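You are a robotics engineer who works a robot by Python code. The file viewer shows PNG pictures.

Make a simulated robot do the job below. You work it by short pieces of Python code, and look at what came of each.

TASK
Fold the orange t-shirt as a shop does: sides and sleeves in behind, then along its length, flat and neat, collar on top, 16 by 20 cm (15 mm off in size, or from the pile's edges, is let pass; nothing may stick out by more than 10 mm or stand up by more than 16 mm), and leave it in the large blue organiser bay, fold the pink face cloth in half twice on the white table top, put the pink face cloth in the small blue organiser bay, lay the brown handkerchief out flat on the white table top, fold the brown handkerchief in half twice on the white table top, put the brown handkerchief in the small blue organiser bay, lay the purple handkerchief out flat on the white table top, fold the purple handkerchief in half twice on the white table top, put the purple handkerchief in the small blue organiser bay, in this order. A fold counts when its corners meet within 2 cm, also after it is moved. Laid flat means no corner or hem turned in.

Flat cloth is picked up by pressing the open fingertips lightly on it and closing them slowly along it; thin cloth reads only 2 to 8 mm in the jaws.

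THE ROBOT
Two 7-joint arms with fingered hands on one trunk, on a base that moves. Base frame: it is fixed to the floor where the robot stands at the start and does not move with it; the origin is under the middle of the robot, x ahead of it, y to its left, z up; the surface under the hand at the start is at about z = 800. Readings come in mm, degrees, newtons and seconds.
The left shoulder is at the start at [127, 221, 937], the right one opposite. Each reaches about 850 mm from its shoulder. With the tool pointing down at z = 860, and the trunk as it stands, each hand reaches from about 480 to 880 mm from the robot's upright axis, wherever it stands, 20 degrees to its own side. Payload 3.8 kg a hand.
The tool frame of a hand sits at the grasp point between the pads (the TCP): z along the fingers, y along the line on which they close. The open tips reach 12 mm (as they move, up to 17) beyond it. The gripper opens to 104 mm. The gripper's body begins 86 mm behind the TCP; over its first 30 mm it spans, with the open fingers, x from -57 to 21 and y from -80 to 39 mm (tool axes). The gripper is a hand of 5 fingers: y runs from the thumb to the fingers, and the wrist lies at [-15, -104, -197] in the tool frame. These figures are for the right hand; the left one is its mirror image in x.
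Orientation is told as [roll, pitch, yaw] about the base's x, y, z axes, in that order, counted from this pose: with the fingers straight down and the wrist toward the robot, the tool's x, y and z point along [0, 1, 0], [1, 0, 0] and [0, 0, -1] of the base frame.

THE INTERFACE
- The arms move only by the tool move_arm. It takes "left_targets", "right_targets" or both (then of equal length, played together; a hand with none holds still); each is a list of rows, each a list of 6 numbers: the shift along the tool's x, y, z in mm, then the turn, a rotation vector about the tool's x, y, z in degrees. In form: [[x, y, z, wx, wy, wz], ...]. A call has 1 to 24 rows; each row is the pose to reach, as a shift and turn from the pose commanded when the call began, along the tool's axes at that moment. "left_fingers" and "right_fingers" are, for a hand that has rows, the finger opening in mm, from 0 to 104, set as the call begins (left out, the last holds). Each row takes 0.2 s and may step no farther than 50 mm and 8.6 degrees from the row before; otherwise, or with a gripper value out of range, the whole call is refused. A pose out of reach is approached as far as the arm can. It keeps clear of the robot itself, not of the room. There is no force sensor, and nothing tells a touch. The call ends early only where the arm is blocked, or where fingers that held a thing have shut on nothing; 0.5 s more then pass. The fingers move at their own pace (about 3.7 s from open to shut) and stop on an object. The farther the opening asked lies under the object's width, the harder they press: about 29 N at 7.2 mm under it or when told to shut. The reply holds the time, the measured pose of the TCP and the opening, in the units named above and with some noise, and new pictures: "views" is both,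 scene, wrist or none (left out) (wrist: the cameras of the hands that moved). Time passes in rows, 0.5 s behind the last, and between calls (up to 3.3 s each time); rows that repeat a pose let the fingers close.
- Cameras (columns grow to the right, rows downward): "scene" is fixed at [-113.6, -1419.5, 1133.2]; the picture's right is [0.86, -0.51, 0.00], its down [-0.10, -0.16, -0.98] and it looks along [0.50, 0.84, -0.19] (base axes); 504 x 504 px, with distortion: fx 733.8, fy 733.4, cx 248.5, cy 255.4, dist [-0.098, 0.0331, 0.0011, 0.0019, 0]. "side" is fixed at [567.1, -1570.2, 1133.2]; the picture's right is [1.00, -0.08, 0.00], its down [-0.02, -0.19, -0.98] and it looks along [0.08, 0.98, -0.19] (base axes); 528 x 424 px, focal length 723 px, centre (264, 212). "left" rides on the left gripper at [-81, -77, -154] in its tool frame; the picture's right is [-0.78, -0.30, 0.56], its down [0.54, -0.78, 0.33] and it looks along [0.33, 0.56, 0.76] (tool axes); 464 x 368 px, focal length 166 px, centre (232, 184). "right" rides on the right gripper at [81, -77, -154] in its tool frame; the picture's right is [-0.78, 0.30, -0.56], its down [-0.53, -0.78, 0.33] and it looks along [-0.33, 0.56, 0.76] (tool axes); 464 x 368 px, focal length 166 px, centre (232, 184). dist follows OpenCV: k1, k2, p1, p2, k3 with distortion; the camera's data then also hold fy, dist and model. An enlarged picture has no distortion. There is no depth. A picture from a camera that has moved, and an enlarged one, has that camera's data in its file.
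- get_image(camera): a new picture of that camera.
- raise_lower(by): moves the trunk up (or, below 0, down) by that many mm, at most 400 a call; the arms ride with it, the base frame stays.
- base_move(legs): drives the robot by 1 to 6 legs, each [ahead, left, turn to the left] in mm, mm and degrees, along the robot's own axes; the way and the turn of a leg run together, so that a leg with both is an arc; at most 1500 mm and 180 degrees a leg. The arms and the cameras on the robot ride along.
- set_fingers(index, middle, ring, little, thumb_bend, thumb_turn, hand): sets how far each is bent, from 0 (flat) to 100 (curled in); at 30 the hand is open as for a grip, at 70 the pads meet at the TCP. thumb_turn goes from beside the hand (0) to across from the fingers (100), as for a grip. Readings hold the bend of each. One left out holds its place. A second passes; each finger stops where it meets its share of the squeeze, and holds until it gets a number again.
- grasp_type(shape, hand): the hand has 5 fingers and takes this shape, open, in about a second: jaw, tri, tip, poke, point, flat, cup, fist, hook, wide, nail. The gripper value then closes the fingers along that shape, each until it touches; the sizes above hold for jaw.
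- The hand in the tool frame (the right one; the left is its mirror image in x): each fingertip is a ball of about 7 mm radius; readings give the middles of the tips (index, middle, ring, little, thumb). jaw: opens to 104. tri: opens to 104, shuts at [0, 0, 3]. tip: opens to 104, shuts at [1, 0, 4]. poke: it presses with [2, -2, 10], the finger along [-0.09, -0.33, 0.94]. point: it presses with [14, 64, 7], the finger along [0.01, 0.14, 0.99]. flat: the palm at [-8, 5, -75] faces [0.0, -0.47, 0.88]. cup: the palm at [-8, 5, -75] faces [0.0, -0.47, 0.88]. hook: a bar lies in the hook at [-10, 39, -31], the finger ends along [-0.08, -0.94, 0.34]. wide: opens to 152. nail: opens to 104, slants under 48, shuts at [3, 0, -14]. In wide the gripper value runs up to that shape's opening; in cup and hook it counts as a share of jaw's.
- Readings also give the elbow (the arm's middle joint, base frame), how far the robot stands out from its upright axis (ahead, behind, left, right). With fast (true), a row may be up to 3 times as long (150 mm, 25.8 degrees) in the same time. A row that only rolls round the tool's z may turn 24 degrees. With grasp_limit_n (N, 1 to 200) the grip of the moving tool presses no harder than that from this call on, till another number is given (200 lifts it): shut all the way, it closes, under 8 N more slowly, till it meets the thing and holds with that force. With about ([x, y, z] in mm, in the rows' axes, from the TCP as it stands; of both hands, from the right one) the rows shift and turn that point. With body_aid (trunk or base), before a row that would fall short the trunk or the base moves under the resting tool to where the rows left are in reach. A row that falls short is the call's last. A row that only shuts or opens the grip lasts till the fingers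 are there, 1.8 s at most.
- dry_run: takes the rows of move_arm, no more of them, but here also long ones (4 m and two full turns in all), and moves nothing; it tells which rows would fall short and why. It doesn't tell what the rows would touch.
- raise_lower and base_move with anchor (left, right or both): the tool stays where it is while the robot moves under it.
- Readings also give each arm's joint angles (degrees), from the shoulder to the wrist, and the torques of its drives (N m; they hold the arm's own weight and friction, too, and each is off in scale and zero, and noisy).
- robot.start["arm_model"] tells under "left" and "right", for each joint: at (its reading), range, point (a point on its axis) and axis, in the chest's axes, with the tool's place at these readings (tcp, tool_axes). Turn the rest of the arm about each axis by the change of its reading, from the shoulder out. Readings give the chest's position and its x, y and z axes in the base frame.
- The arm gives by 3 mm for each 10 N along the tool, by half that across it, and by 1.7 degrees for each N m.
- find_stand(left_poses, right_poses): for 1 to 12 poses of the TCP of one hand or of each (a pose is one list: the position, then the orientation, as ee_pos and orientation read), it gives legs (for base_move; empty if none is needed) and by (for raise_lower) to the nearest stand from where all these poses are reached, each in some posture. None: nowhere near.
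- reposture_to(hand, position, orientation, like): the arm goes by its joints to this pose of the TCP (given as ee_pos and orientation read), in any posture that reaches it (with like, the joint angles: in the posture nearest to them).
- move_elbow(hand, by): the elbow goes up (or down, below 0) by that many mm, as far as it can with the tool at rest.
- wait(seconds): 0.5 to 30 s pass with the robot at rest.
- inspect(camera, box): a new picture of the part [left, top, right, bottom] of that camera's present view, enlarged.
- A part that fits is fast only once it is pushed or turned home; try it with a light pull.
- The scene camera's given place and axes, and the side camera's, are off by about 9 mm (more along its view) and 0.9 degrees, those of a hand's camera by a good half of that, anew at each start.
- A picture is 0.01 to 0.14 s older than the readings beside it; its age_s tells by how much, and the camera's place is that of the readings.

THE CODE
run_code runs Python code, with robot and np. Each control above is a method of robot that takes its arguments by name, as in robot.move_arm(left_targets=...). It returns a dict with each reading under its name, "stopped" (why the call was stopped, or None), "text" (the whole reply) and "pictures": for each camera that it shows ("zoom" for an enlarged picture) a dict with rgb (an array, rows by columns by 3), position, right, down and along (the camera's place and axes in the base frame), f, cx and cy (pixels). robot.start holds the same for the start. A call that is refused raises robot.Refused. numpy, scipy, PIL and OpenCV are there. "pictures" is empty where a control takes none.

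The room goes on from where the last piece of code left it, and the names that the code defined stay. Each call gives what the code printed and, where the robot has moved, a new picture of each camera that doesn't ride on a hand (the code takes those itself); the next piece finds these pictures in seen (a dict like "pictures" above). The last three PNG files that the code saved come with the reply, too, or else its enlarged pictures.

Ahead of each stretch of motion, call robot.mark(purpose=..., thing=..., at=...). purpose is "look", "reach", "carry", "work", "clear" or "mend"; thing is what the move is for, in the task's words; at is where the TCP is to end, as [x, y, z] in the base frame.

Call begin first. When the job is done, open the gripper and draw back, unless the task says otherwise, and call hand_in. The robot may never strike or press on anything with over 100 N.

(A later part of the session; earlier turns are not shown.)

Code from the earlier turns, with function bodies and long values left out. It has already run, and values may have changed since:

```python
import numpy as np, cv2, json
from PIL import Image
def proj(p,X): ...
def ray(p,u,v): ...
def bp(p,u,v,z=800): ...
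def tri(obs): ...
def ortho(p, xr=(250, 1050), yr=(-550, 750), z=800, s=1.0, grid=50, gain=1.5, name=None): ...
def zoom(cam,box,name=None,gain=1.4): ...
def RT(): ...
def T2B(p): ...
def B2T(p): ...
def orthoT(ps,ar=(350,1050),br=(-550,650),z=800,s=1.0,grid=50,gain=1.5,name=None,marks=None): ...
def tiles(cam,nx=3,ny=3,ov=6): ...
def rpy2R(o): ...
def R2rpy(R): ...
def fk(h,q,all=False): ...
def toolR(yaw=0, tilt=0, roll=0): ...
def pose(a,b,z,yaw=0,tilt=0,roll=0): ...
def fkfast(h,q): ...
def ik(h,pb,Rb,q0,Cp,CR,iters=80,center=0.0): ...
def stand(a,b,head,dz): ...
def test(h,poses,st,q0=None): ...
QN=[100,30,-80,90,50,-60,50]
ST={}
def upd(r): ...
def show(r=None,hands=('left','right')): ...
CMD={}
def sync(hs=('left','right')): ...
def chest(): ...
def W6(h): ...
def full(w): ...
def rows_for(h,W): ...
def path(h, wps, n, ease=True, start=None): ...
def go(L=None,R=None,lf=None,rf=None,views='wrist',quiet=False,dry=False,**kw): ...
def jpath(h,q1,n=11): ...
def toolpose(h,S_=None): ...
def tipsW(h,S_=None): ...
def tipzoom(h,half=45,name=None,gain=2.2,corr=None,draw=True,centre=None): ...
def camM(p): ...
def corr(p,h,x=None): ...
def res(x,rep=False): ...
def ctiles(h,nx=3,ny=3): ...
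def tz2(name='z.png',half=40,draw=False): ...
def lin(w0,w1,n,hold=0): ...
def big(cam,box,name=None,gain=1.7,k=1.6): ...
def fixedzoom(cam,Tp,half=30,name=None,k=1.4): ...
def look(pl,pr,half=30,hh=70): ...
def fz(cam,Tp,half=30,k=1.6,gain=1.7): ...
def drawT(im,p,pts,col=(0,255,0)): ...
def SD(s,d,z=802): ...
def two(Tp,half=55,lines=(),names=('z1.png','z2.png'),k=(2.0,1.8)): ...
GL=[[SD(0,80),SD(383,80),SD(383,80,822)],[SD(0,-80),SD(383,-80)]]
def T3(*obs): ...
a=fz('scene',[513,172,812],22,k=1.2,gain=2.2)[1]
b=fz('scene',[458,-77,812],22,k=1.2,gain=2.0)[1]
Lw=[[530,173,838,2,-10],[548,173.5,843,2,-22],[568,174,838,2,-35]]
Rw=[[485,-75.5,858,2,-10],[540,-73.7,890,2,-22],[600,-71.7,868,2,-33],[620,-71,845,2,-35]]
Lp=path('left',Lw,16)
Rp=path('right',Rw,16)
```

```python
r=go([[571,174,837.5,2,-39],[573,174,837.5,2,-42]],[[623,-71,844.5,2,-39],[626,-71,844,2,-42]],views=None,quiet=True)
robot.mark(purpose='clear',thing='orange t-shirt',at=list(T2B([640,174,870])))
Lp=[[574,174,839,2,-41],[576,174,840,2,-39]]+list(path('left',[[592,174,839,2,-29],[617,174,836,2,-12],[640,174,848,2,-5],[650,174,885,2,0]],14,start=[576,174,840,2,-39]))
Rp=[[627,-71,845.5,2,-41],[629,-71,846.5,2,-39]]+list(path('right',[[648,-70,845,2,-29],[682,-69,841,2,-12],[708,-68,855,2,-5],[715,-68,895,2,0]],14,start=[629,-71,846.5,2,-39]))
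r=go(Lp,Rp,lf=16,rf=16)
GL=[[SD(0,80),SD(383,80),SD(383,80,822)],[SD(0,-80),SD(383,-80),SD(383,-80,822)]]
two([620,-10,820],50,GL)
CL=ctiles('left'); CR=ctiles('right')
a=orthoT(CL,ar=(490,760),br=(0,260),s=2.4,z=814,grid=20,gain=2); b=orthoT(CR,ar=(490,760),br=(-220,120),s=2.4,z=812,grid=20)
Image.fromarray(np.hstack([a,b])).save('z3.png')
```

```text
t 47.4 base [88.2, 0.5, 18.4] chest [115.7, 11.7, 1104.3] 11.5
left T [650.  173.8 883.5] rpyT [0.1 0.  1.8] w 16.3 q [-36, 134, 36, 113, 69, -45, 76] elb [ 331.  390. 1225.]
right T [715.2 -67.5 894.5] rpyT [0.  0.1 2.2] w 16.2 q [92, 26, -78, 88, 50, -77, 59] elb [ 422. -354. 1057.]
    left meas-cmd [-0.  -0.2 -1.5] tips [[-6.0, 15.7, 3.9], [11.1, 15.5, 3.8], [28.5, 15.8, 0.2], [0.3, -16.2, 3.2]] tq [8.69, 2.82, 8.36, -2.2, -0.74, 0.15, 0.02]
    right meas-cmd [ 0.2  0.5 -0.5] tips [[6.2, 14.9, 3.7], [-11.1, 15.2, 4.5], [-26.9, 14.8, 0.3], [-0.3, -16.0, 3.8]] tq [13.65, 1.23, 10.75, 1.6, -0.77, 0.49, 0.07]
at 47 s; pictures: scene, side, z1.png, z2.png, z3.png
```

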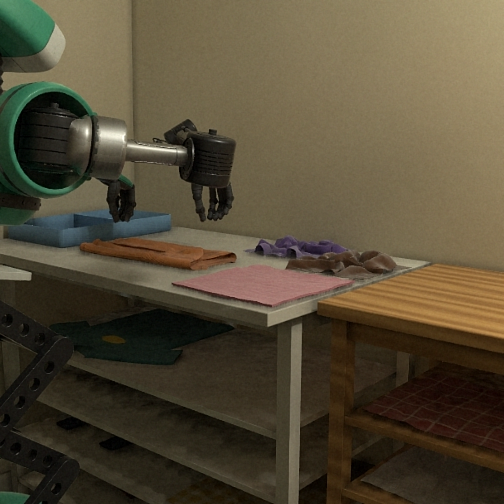

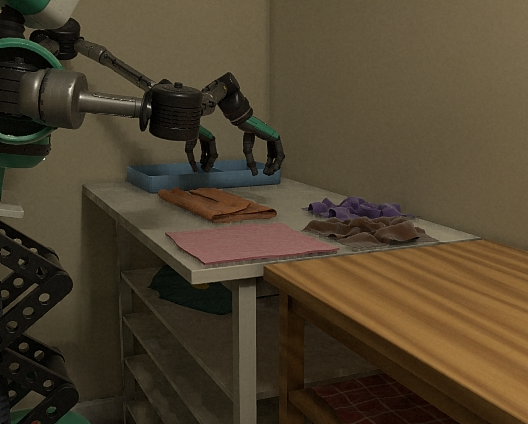

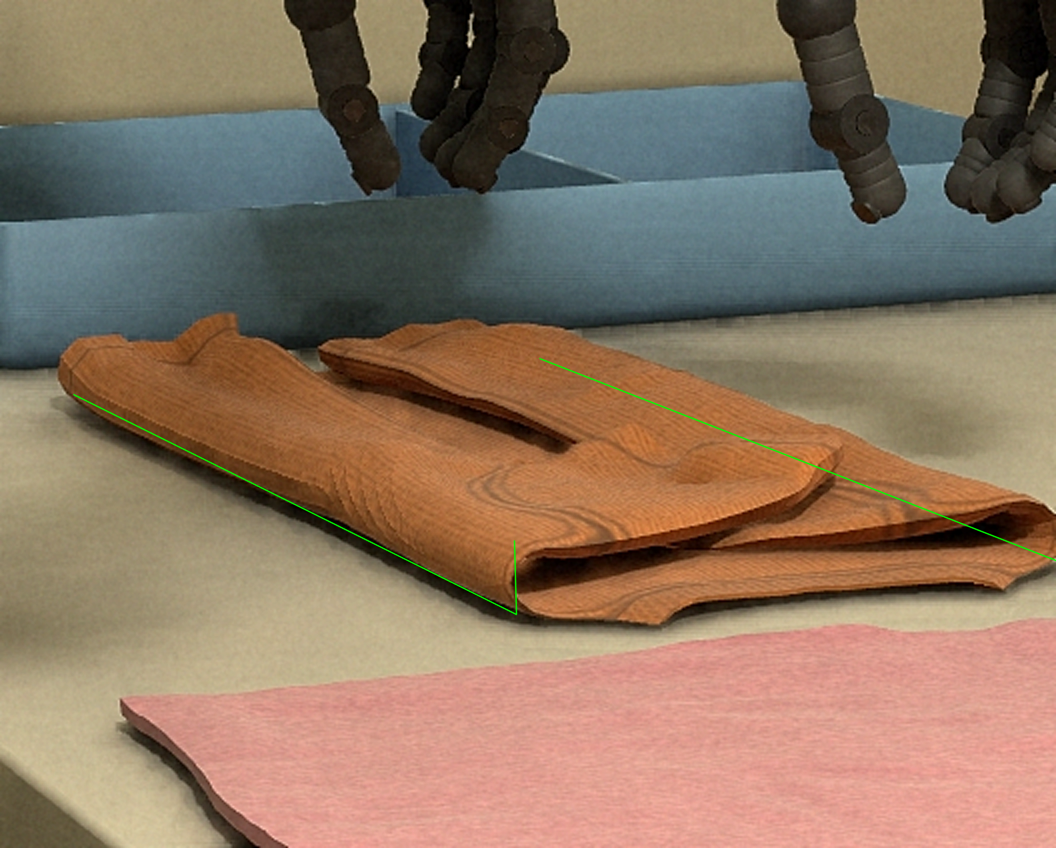

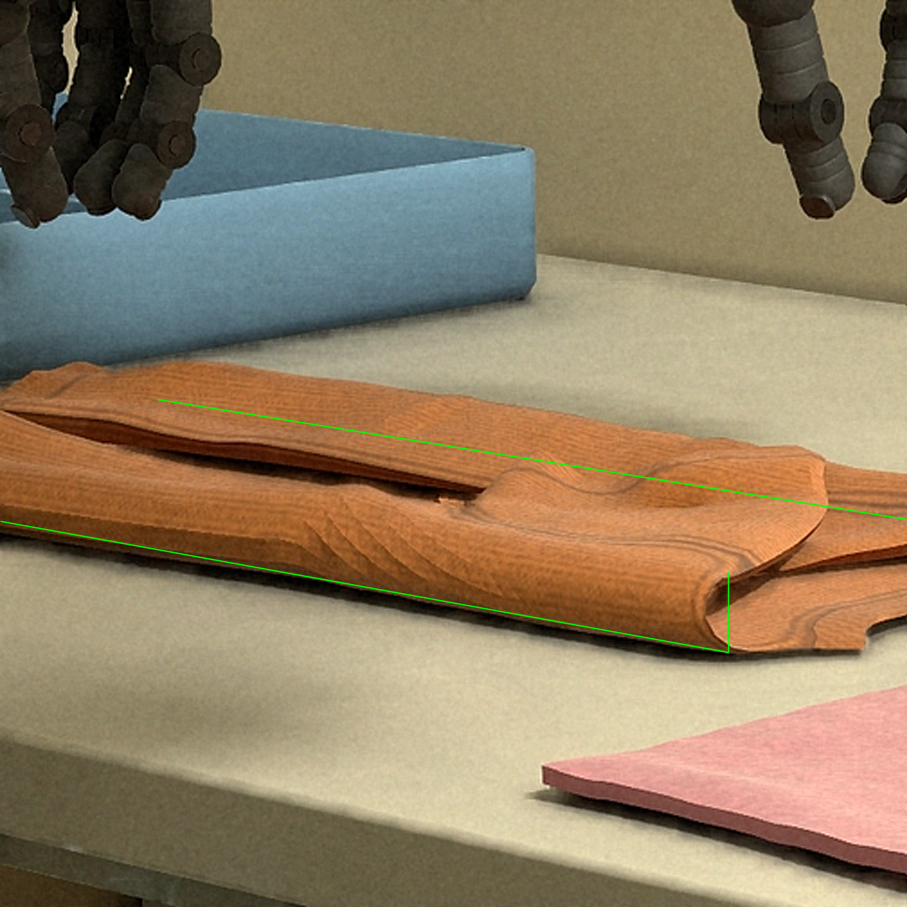

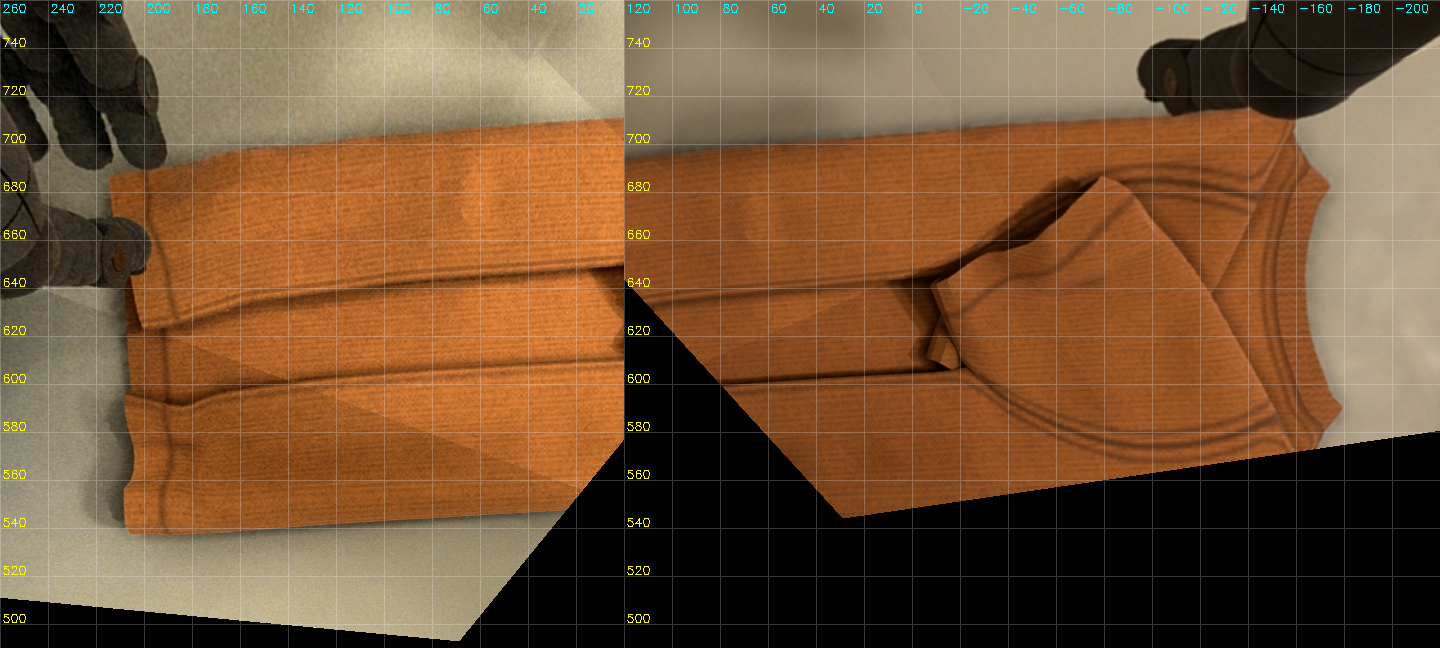

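```python
robot.mark(purpose='mend',thing='orange t-shirt',at=list(T2B([610,184,850])))
Lp=list(path('left',[[575,182,876,2,-8],[552,184,848,2,-12]],7))+list(path('left',[[566,184,839.5,2,-12],[582,184,832.5,2,-12],[598,184,831.5,2,-12],[612,178,850,0,-10],[622,140,895,-10,-6]],13,start=[552,184,848,2,-12]))
Rp=path('right',[[680,-170,935,20,0],[560,-340,950,60,0]],20)
go(Lp,Rp,dry=True)
L2=[[625,100,900,-20,-5],[634,-135,880,-88,-2],[636,-138,818,-88,-2],[636,-120,818,-88,-2],[634,-70,930,-88,15],[630,20,960,-88,25],[626,130,850,-88,40],[626,200,870,-88,35],[626,40,815,-88,-38],[650,360,900,-88,-38],[650,360,830,-88,-20]]
q=ST['left_joint angles']
test('left',[pose(*w) for w in L2],chest(),q0=q); print(); test('left',[pose(*w) for w in L2],chest(),q0=QN)
```

```text
every row is in reach
left fingertips at the last pose, as now bent (base frame): [[557.0, 331.0, 888.0], [555.0, 347.0, 888.0], [553.0, 364.0, 892.0], [554.0, 379.0, 904.0], [526.0, 332.0, 893.0]]
right fingertips at the last pose, as now bent (base frame): [[637.0, -123.0, 946.0], [654.0, -127.0, 946.0], [669.0, -130.0, 950.0], [685.0, -130.0, 962.0], [637.0, -155.0, 947.0]]
l [625. 100. 900.] err 0 0 [-37. 140.  42. 112.  88. -39.  50.] elbow [ 345.  366. 1238.]
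l [ 634. -135.  880.] err 74 16 [-64. 145.  69. 102. 117. -29. -33.] elbow [ 404.  337. 1150.]
l [ 636. -138.  818.] err 95 16 [-64. 145.  61. 104. 117. -21. -36.] elbow [ 404.  339. 1146.]
l [ 636. -120.  818.] err 83 15 [-64. 145.  61. 103. 119. -22. -38.] elbow [ 404.  339. 1146.]
l [634. -70. 930.] err 14 4 [-64. 145.  70.  91. 146. -38. -60.] elbow [ 404.  337. 1151.]
l [630.  20. 960.] err 0 0 [-64. 134.  70.  89. 161. -49. -77.] elbow [ 372.  385. 1142.]
l [626. 130. 850.] err 29 18 [-64. 118.  58.  96. 162. -46. -93.] elbow [ 313.  439. 1121.]
l [626. 200. 870.] err 20 13 [-64. 114.  59.  87. 162. -59. -96.] elbow [ 298.  449. 1118.]
l [626.  40. 815.] err 46 14 [-64. 145.  65.  99.  98. -59. -28.] elbow [ 404.  338. 1148.]
l [650. 360. 900.] err 0 0 [-58. 129.  62.  75. 105. -83. -68.] elbow [ 350.  404. 1156.]
l [650. 360. 830.] err 0 0 [-64. 126.  58.  67. 124. -72. -84.] elbow [ 345.  414. 1129.]

l [625. 100. 900.] err 0 0 [ 95.  53. -82. 112.  67. -70.  42.] elbow [ 354.  408. 1080.]
l [ 634. -135.  880.] err 0 0 [ 93.  11. -79.  69.  98. -65. -34.] elbow [ 443.  221. 1057.]
l [ 636. -138.  818.] err 0 0 [ 87.  10. -82.  66.  96. -61. -38.] elbow [ 438.  214. 1029.]
l [ 636. -120.  818.] err 0 0 [ 87.  13. -82.  69.  96. -61. -38.] elbow [ 437.  230. 1029.]
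l [634. -70. 930.] err 0 0 [ 86.  30. -69.  83. 109. -61. -44.] elbow [ 415.  312. 1036.]
l [630.  20. 960.] err 0 0 [ 79.  44. -59.  89. 122. -63. -55.] elbow [ 371.  377. 1024.]
l [626. 130. 850.] err 0 0 [ 57.  51. -50.  75. 141. -71. -90.] elbow [313. 404. 968.]
l [626. 200. 870.] err 0 0 [ 61.  56. -49.  72. 140. -79. -88.] elbow [306. 422. 993.]
l [626.  40. 815.] err 0 0 [ 91.  19. -85.  75.  80. -90. -32.] elbow [ 436.  257. 1047.]
l [650. 360. 900.] err 0 0 [ 98.  54. -80.  75.  85. -96. -67.] elbow [ 351.  411. 1088.]
l [650. 360. 830.] err 0 0 [ 88.  57. -76.  67.  99. -86. -78.] elbow [ 336.  421. 1059.]
at 47 s; pictures: scene, side
```

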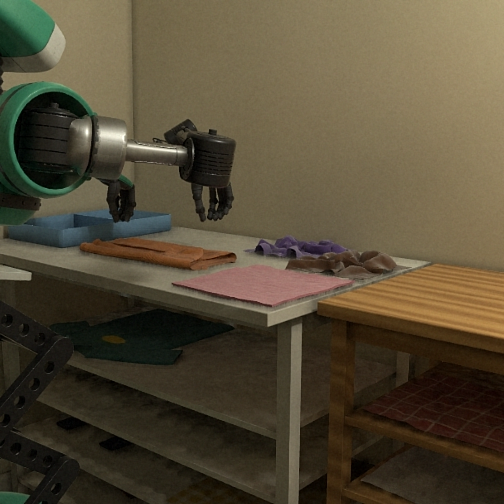

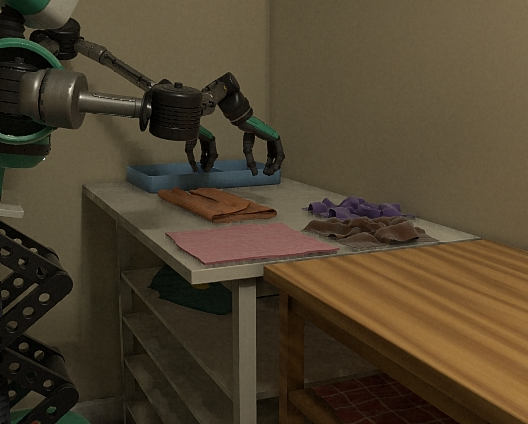

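```python
r=go(Lp,Rp)
two([620,-10,820],50,GL)
CL=ctiles('left'); CR=ctiles('right')
a=orthoT(CL,ar=(490,760),br=(0,260),s=2.4,z=814,grid=20,gain=2); b=orthoT(CR,ar=(490,760),br=(-260,80),s=2.4,z=803,grid=20)
Image.fromarray(np.hstack([a,b])).save('z3.png')
ps=pose(634,-125,915,-88,-2); qL,ep,er,pts=ik('left',ps[:3],rpy2R(ps[3:]),[93,11,-79,69,98,-65,-34],*chest()); print(np.round(qL)); jpath('left',qL)
```

```text
t 52.1 base [88.2, 0.5, 18.4] chest [116.1, 11.6, 1103.0] 11.6
left T [621.3 139.6 893.4] rpyT [  0.    6.1 -10.1] w 16.3 q [-35, 135, 39, 114, 84, -44, 58] elb [ 330.  385. 1231.]
right T [ 560.1 -339.9  949.8] rpyT [-0.2 -0.2 59.8] w 16.2 q [83, 83, -61, 107, 113, -70, -39] elb [ 210. -536. 1089.]
    left meas-cmd [-0.7 -0.4 -1.6] tips [[-6.0, 15.7, 3.9], [11.1, 15.5, 3.8], [28.5, 15.8, 0.2], [0.3, -16.2, 3.2]] tq [8.84, 2.05, 8.21, -2.27, -0.57, 0.32, 0.01]
    right meas-cmd [ 0.1  0.1 -0.2] tips [[6.2, 14.9, 3.7], [-11.1, 15.2, 4.5], [-26.9, 14.8, 0.3], [-0.3, -16.0, 3.8]] tq [8.17, 3.64, 10.31, -0.68, 0.73, 0.52, 0.12]
[ 96.  13. -78.  71.  99. -69. -33.]
tcp [621. 140. 894.] cam [ 548.   71. 1056.] wrist [ 542.  169. 1101.] elb [ 330.  385. 1231.]
tcp [647. 271. 934.] cam [ 577.  185. 1089.] wrist [ 549.  280. 1135.] elb [ 270.  431. 1224.]
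tcp [637. 370. 943.] cam [ 576.  284. 1101.] wrist [ 534.  376. 1141.] elb [ 220.  464. 1190.]
tcp [619. 421. 918.] cam [ 564.  350. 1085.] wrist [ 517.  443. 1115.] elb [ 191.  482. 1137.]
tcp [614. 418. 874.] cam [ 559.  372. 1050.] wrist [ 516.  471. 1068.] elb [ 187.  485. 1076.]
tcp [628. 364. 835.] cam [ 568.  350. 1015.] wrist [ 540.  455. 1019.] elb [ 211.  472. 1020.]
tcp [652. 271. 817.] cam [587. 289. 995.] wrist [583. 398. 988.] elb [257. 444. 981.]
tcp [671. 159. 826.] cam [602. 204. 998.] wrist [630. 308. 988.] elb [315. 402. 966.]
tcp [673.  46. 854.] cam [ 602.  109. 1019.] wrist [ 663.  199. 1017.] elb [373. 351. 980.]
tcp [657. -52. 887.] cam [ 583.   18. 1047.] wrist [ 669.   83. 1065.] elb [ 419.  292. 1018.]
tcp [ 634. -125.  915.] cam [ 551.  -56. 1072.] wrist [ 646.  -27. 1116.] elb [ 444.  230. 1072.]
at 52 s; pictures: scene, side, z1.png, z2.png, z3.png
```

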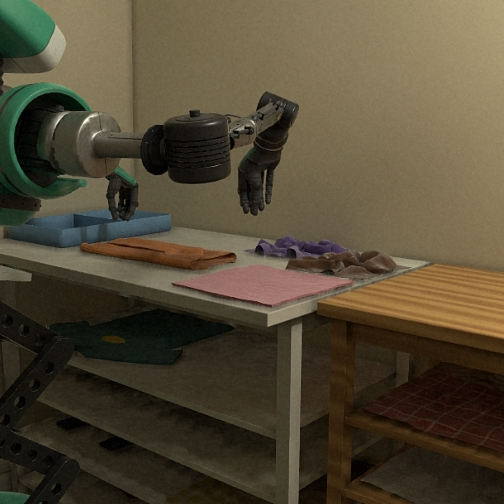

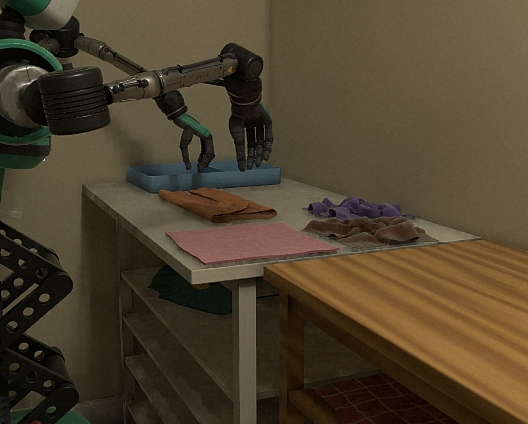

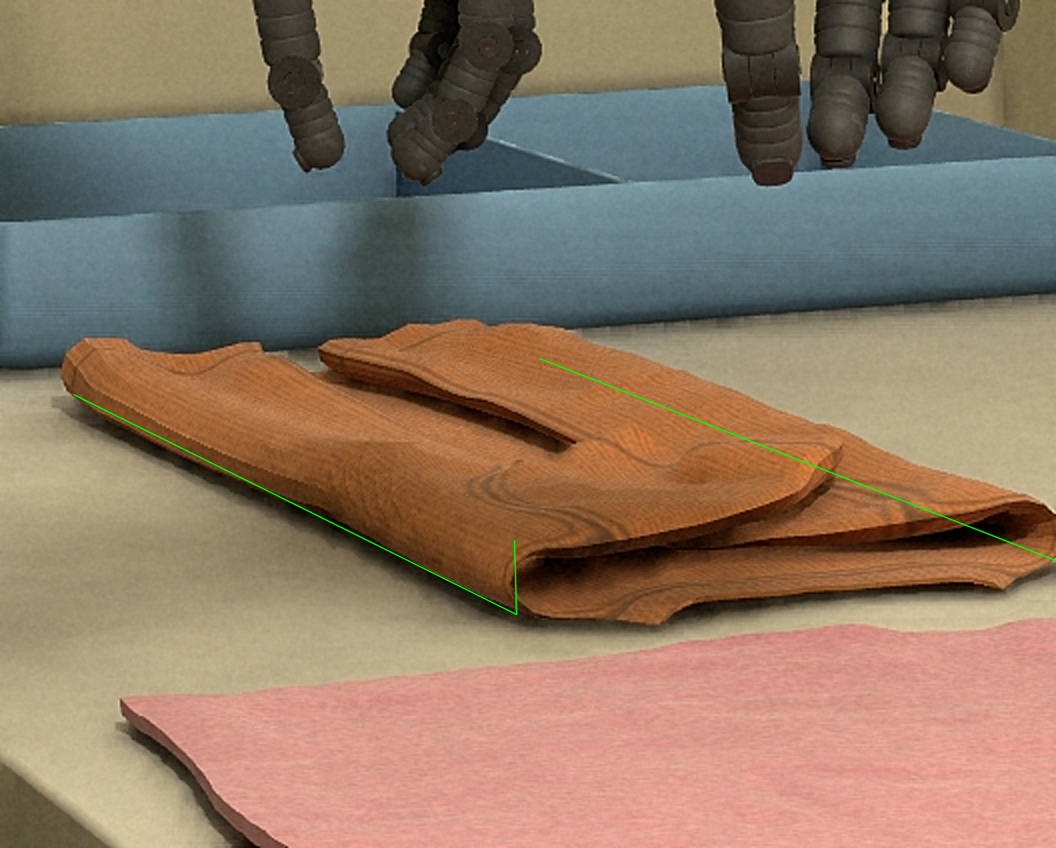

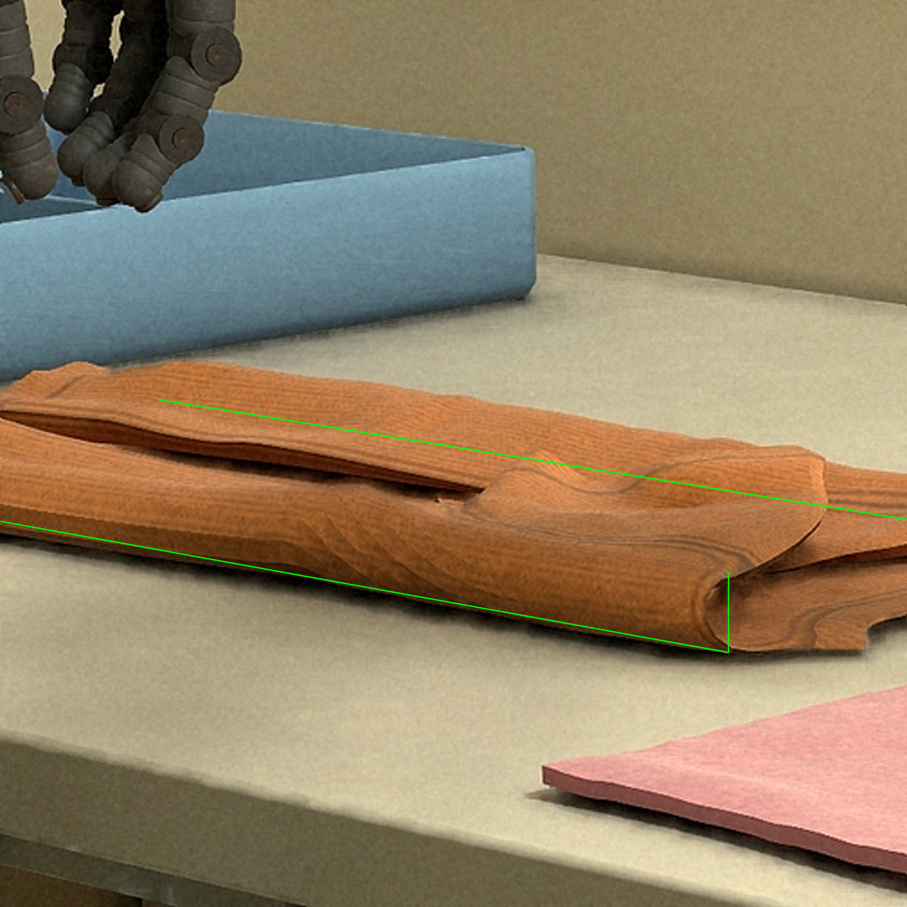

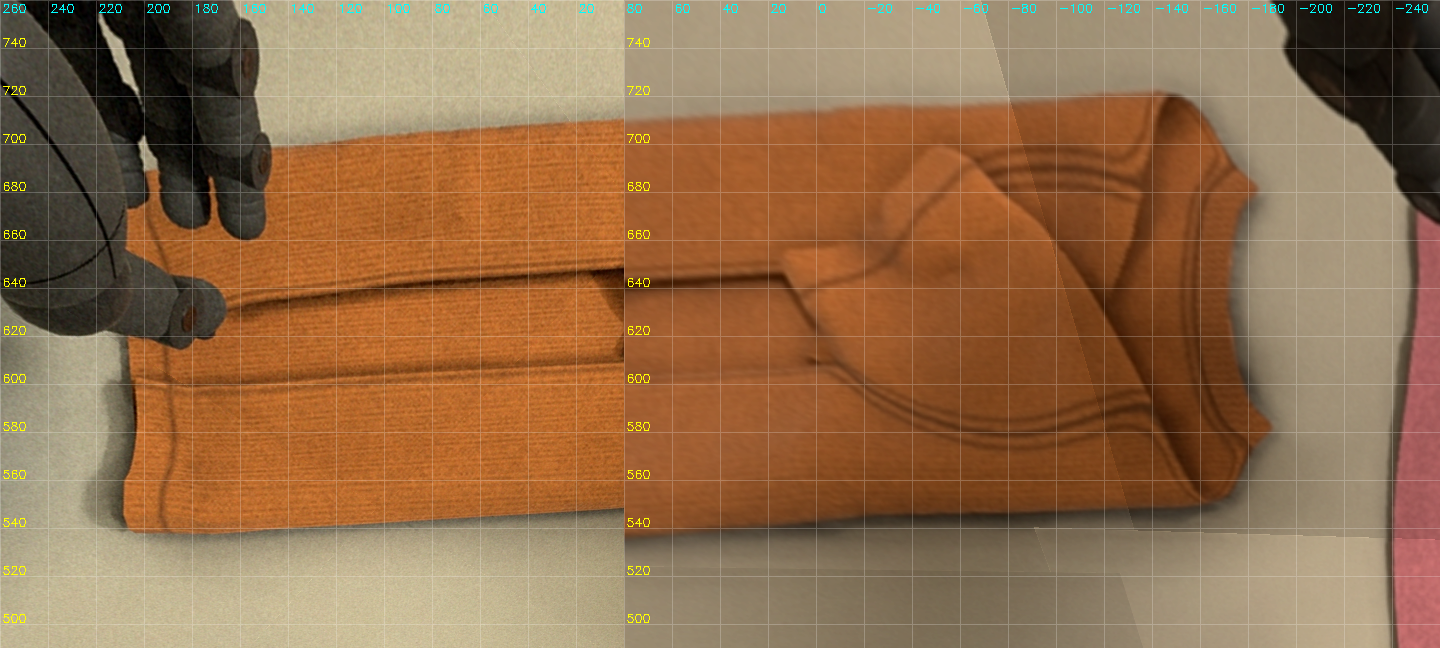

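```python
robot.mark(purpose='reach',thing='orange t-shirt',at=list(T2B([636,-138,815])))
r=go(path('left',[[615,110,945,-20,-3]],4),lf=42,views=None)
ps=pose(632,-120,940,-88,-2); qL,ep,er,pts=ik('left',ps[:3],rpy2R(ps[3:]),[93,11,-79,69,98,-65,-34],*chest()); print(np.round(qL))
try:
    r=robot.reposture_to(hand='left',position=[float(x) for x in ps[:3]],orientation=[float(x) for x in ps[3:]],like=[float(x) for x in qL]); show(r)
    CMD['left']=(np.array(ps[:3]),rpy2R(ps[3:]))
except robot.Refused as e: print('refused',e)
```

```text
t 53.4 base [88.2, 0.5, 18.4] chest [116.0, 11.5, 1103.1] 11.6
left T [614.5 109.5 944.1] rpyT [  0.2   3.  -20.1] w 41.0 q [-31, 134, 44, 115, 90, -44, 46] elb [ 318.  388. 1243.]
    left meas-cmd [-0.5 -0.5 -0.9] tips [[-6.2, 27.8, 3.5], [11.3, 27.5, 4.1], [27.6, 29.4, 1.1], [-0.2, -29.1, 2.9]] tq [7.87, 2.62, 8.79, -2.83, -0.38, 0.34, -0.05]
[ 98.  14. -76.  72. 101. -71. -32.]
t 58.0 base [88.2, 0.5, 18.4] chest [115.8, 11.1, 1104.6] 11.5
left T [ 632.3 -120.5  939.5] rpyT [ -0.1   2.1 -88. ] w 41.0 q [95, 13, -73, 72, 97, -73, -32] elb [ 443.  230. 1075.]
right T [ 560.2 -340.1  949.7] rpyT [-0.2 -0.2 59.7] w 16.2 q [82, 83, -62, 107, 113, -70, -39] elb [ 210. -536. 1091.]
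at 58 s; pictures: scene, side
```

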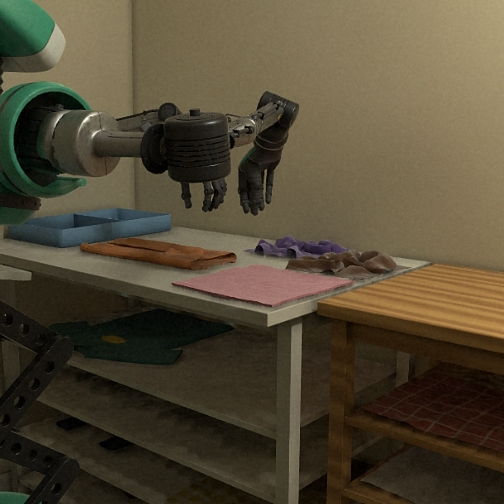

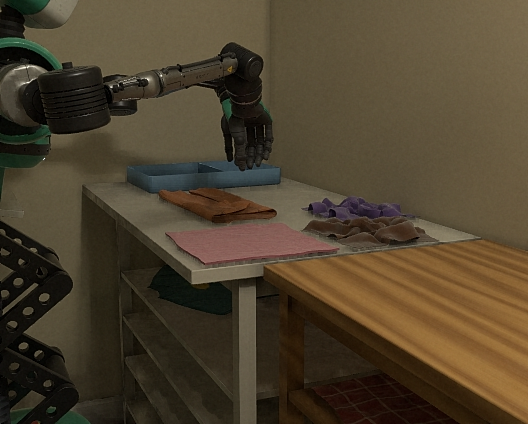

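```python
CL=ctiles('left'); CR=ctiles('right')
a=orthoT(CL,ar=(520,750),br=(-220,10),s=3,z=804,grid=20,gain=2); b=orthoT(CR,ar=(520,750),br=(-220,10),s=3,z=804,grid=20)
Image.fromarray(np.hstack([a,b])).save('z1.png')
a=orthoT(CL,ar=(520,750),br=(-220,10),s=3,z=820,grid=20,gain=2); b=orthoT(CR,ar=(520,750),br=(-220,10),s=3,z=820,grid=20)
Image.fromarray(np.hstack([a,b])).save('z2.png')
tipzoom('right',40,name='z3.png',corr=corr,draw=False,centre=T2B([635,-130,810]));
```

```text
at 58 s; pictures: z1.png, z2.png, z3.png
```

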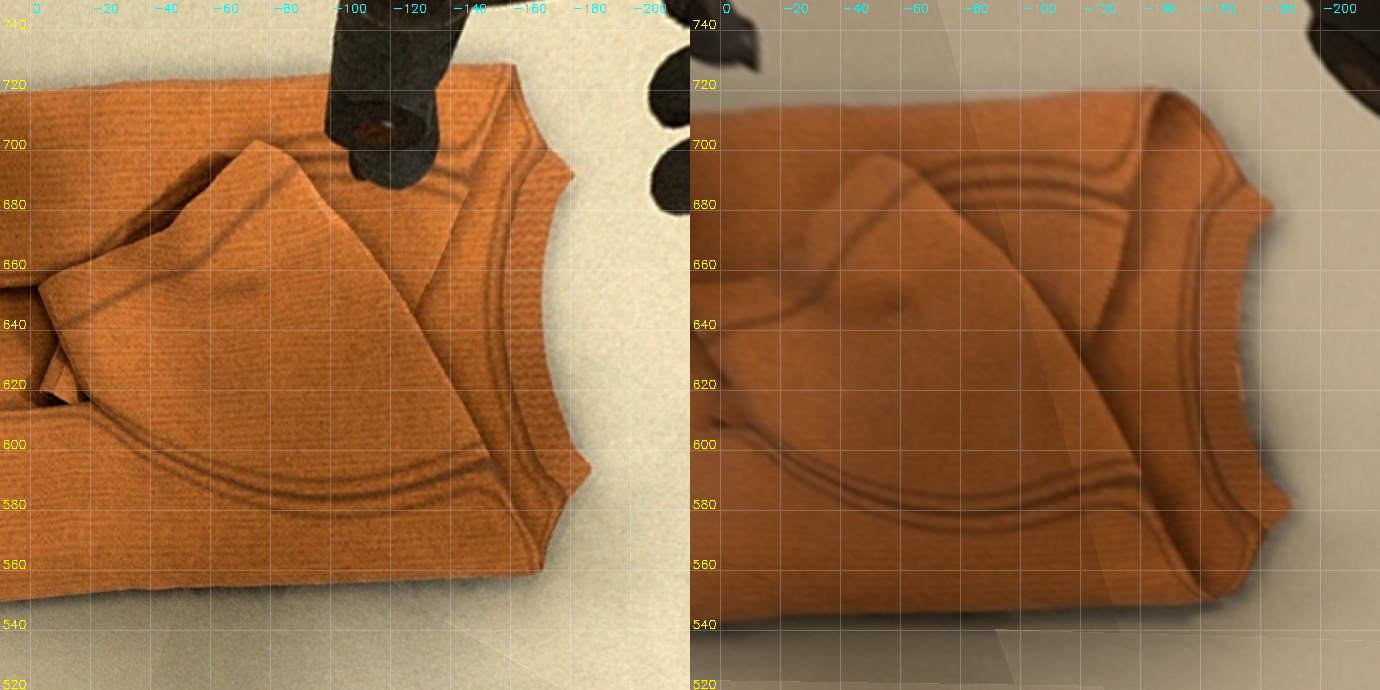

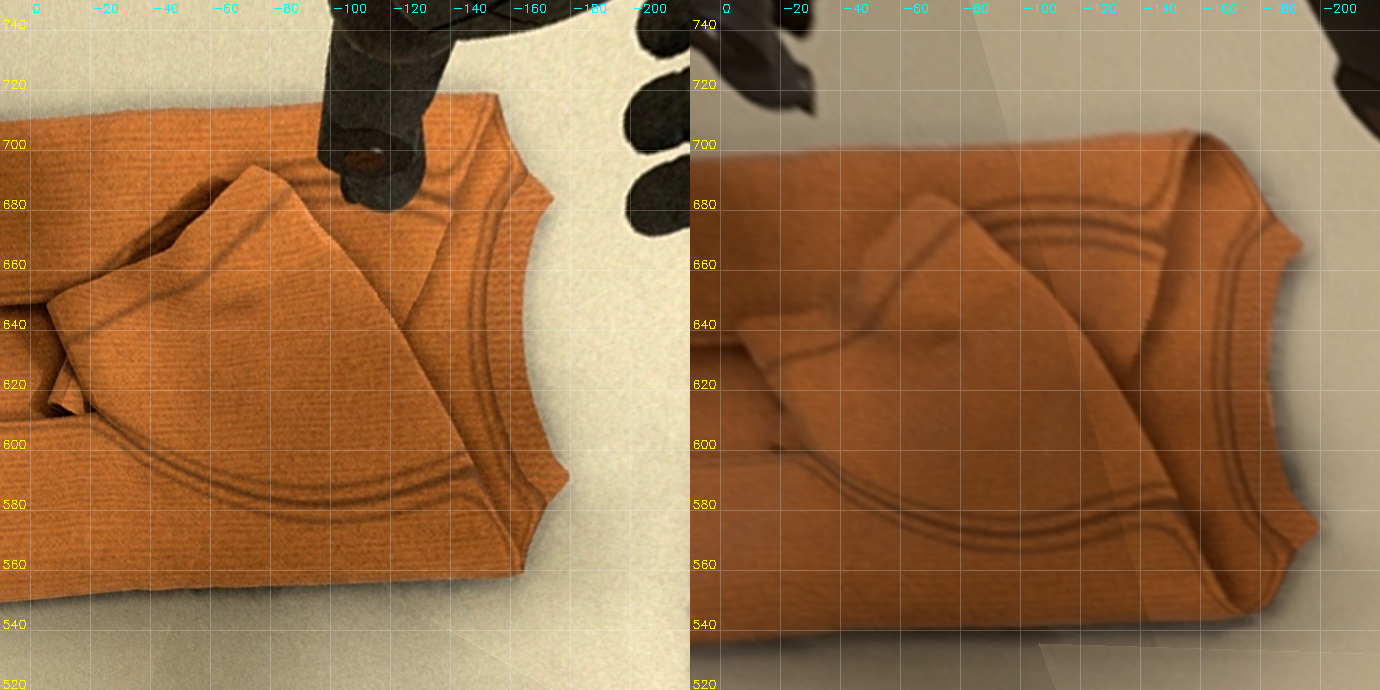

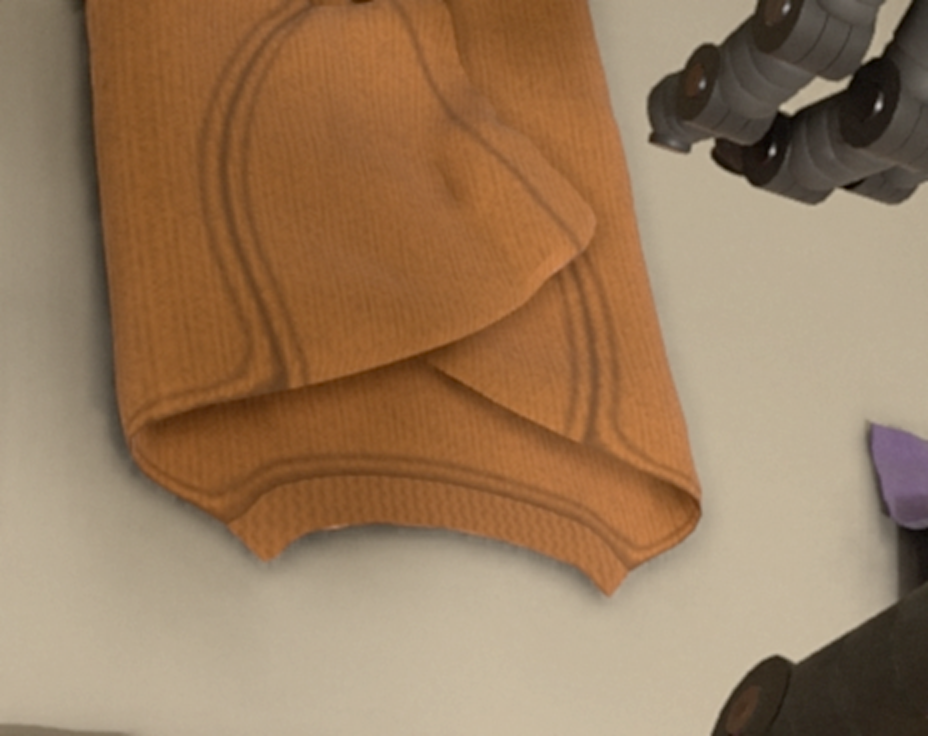

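```python
r=go(path('left',[[638,-136,860,-88,-2],[638,-137.5,818,-88,-1]],8),None)
def hz(h,half=45,name=None,centre=None,draw=False,gain=None):
    return tipzoom(h,half,name=name,corr=corr,draw=draw,gain=gain or (2.7 if h=='left' else 2.2),centre=None if centre is None else T2B(centre))
hz('left',55,'z1.png'); hz('right',30,'z2.png',centre=[635,-140,815])
Image.fromarray(fz('scene',[635,-140,815],30,k=1.7)[1]).save('z3.png')
```

```text
t 59.9 base [88.2, 0.5, 18.4] chest [115.9, 11.5, 1103.5] 11.6
left T [ 638.4 -137.9  818.8] rpyT [ -0.    1.  -87.9] w 41.3 q [85, 10, -78, 66, 93, -62, -39] elb [ 436.  214. 1018.]
    left meas-cmd [ 0.4 -0.4  0.8] tips [[-6.2, 27.8, 3.5], [11.3, 27.5, 4.1], [27.6, 29.4, 1.1], [-0.2, -29.1, 2.9]] tq [10.61, -1.43, 7.35, 1.02, 0.28, 0.39, 0.0]
at 60 s; pictures: scene, side, z1.png, z2.png, z3.png
```

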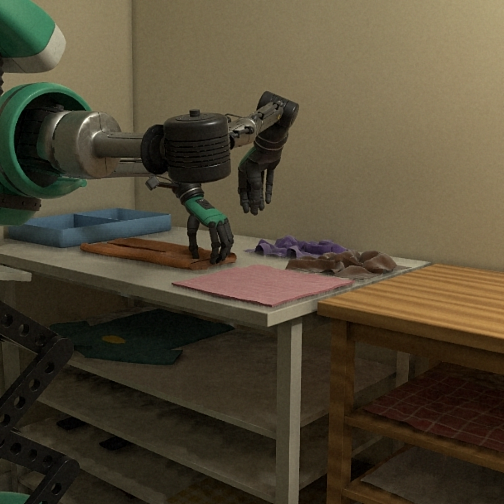

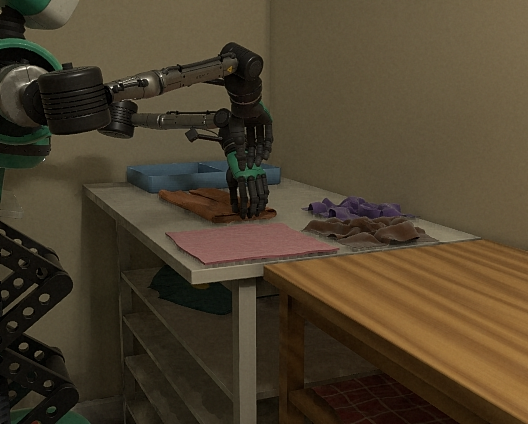

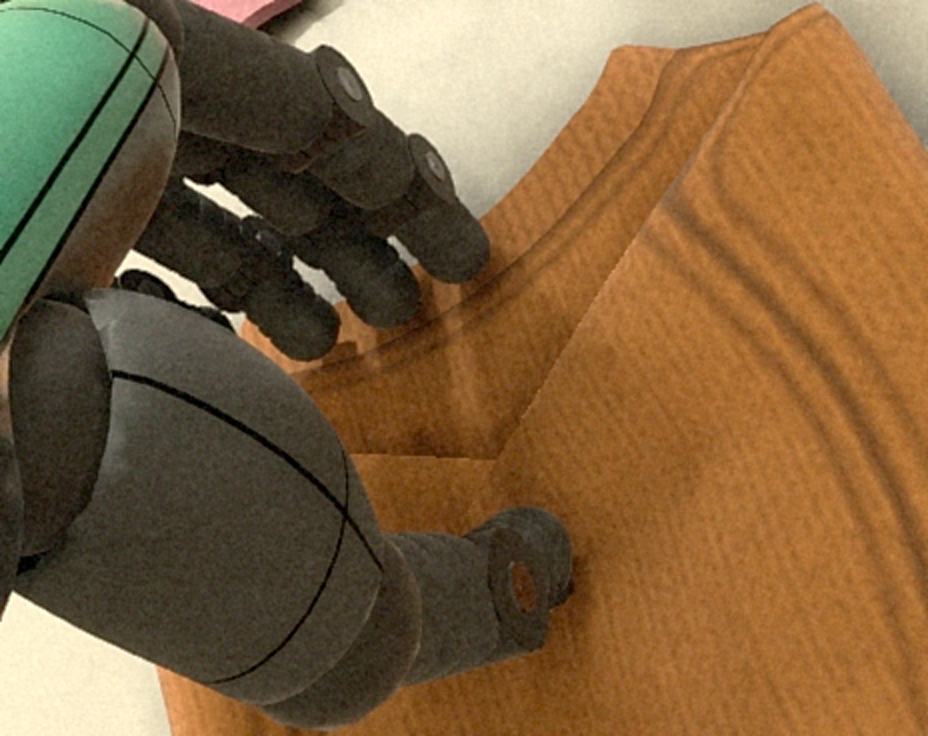

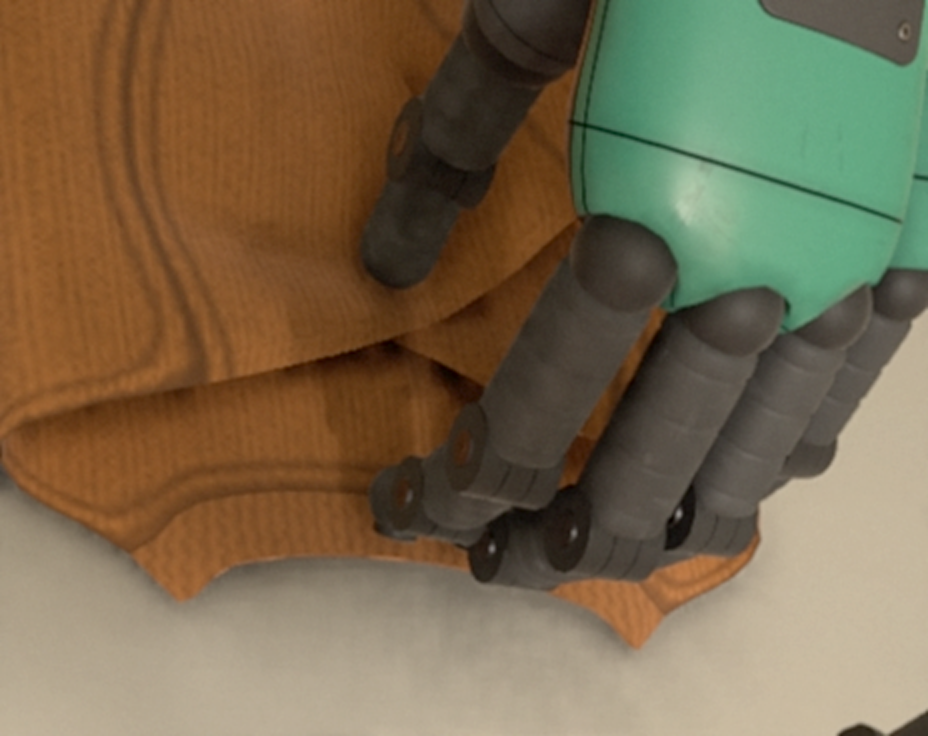

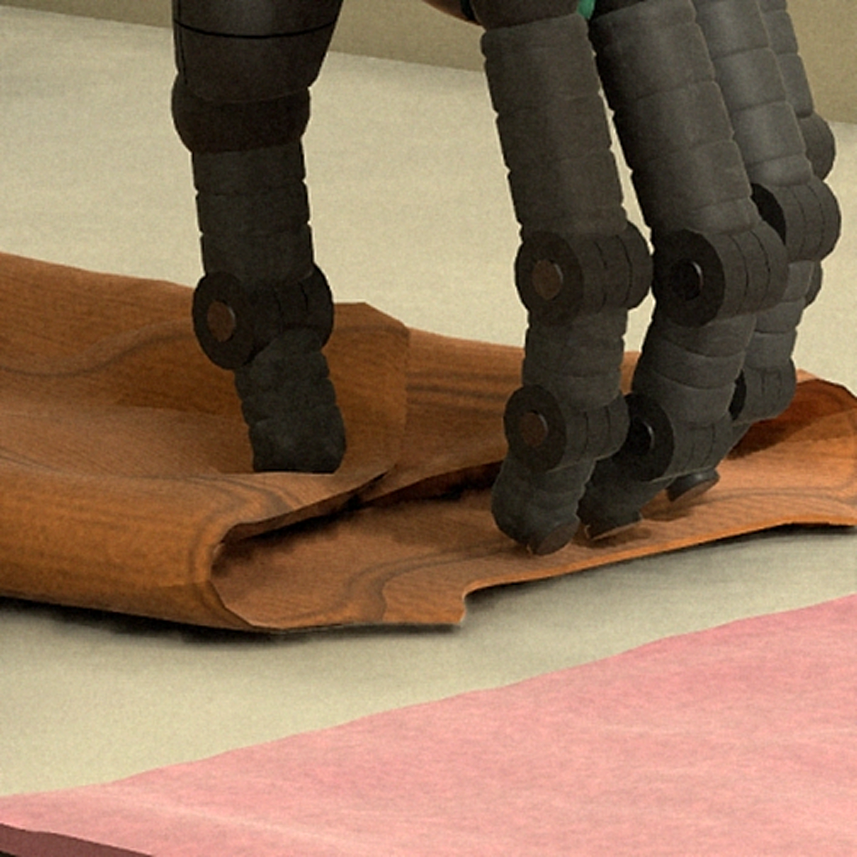

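```python
r=go([[638,-137.5,814,-88,-6.5]],None,views=None)
robot.mark(purpose='work',thing='orange t-shirt',at=list(T2B([626,128,850])))
r=go(lin([638,-137.5,814,-88,-6.5],[637.3,-116.5,816,-88,-8],7,3),None,lf=0)
hz('left',55,'z1.png'); hz('right',30,'z2.png',centre=[635,-130,815])
Image.fromarray(fz('scene',[635,-130,815],30,k=1.7)[1]).save('z3.png')
```

```text
t 60.5 base [88.2, 0.4, 18.4] chest [115.4, 11.0, 1103.5] 11.5
left T [ 638.4 -138.9  818.1] rpyT [  0.1   6.1 -87.9] w 41.4 q [87, 7, -80, 63, 91, -65, -37] elb [ 439.  198. 1028.]
    left meas-cmd [ 0.4 -1.4  4.1] tips [[-5.7, 27.2, 3.9], [11.4, 27.2, 4.0], [27.6, 29.4, 1.1], [-0.2, -29.1, 2.9]] tq [8.92, 0.12, 5.44, 0.71, -0.28, -0.05, -0.05]
t 63.0 base [88.2, 0.5, 18.4] chest [115.6, 11.4, 1103.4] 11.5
left T [ 637.3 -117.   818.1] rpyT [  0.3   8.1 -87.9] w 0.0 q [87, 10, -80, 66, 90, -67, -36] elb [ 439.  213. 1029.]
    left meas-cmd [ 0.  -0.5  2.1] tips [[-7.7, 4.6, 5.1], [11.8, 3.9, 4.4], [26.9, -0.4, 0.5], [0.3, -8.9, 4.1]] tq [9.93, -0.3, 6.71, 0.6, 0.12, 0.13, -0.02]
at 63 s; pictures: scene, side, z1.png, z2.png, z3.png
```

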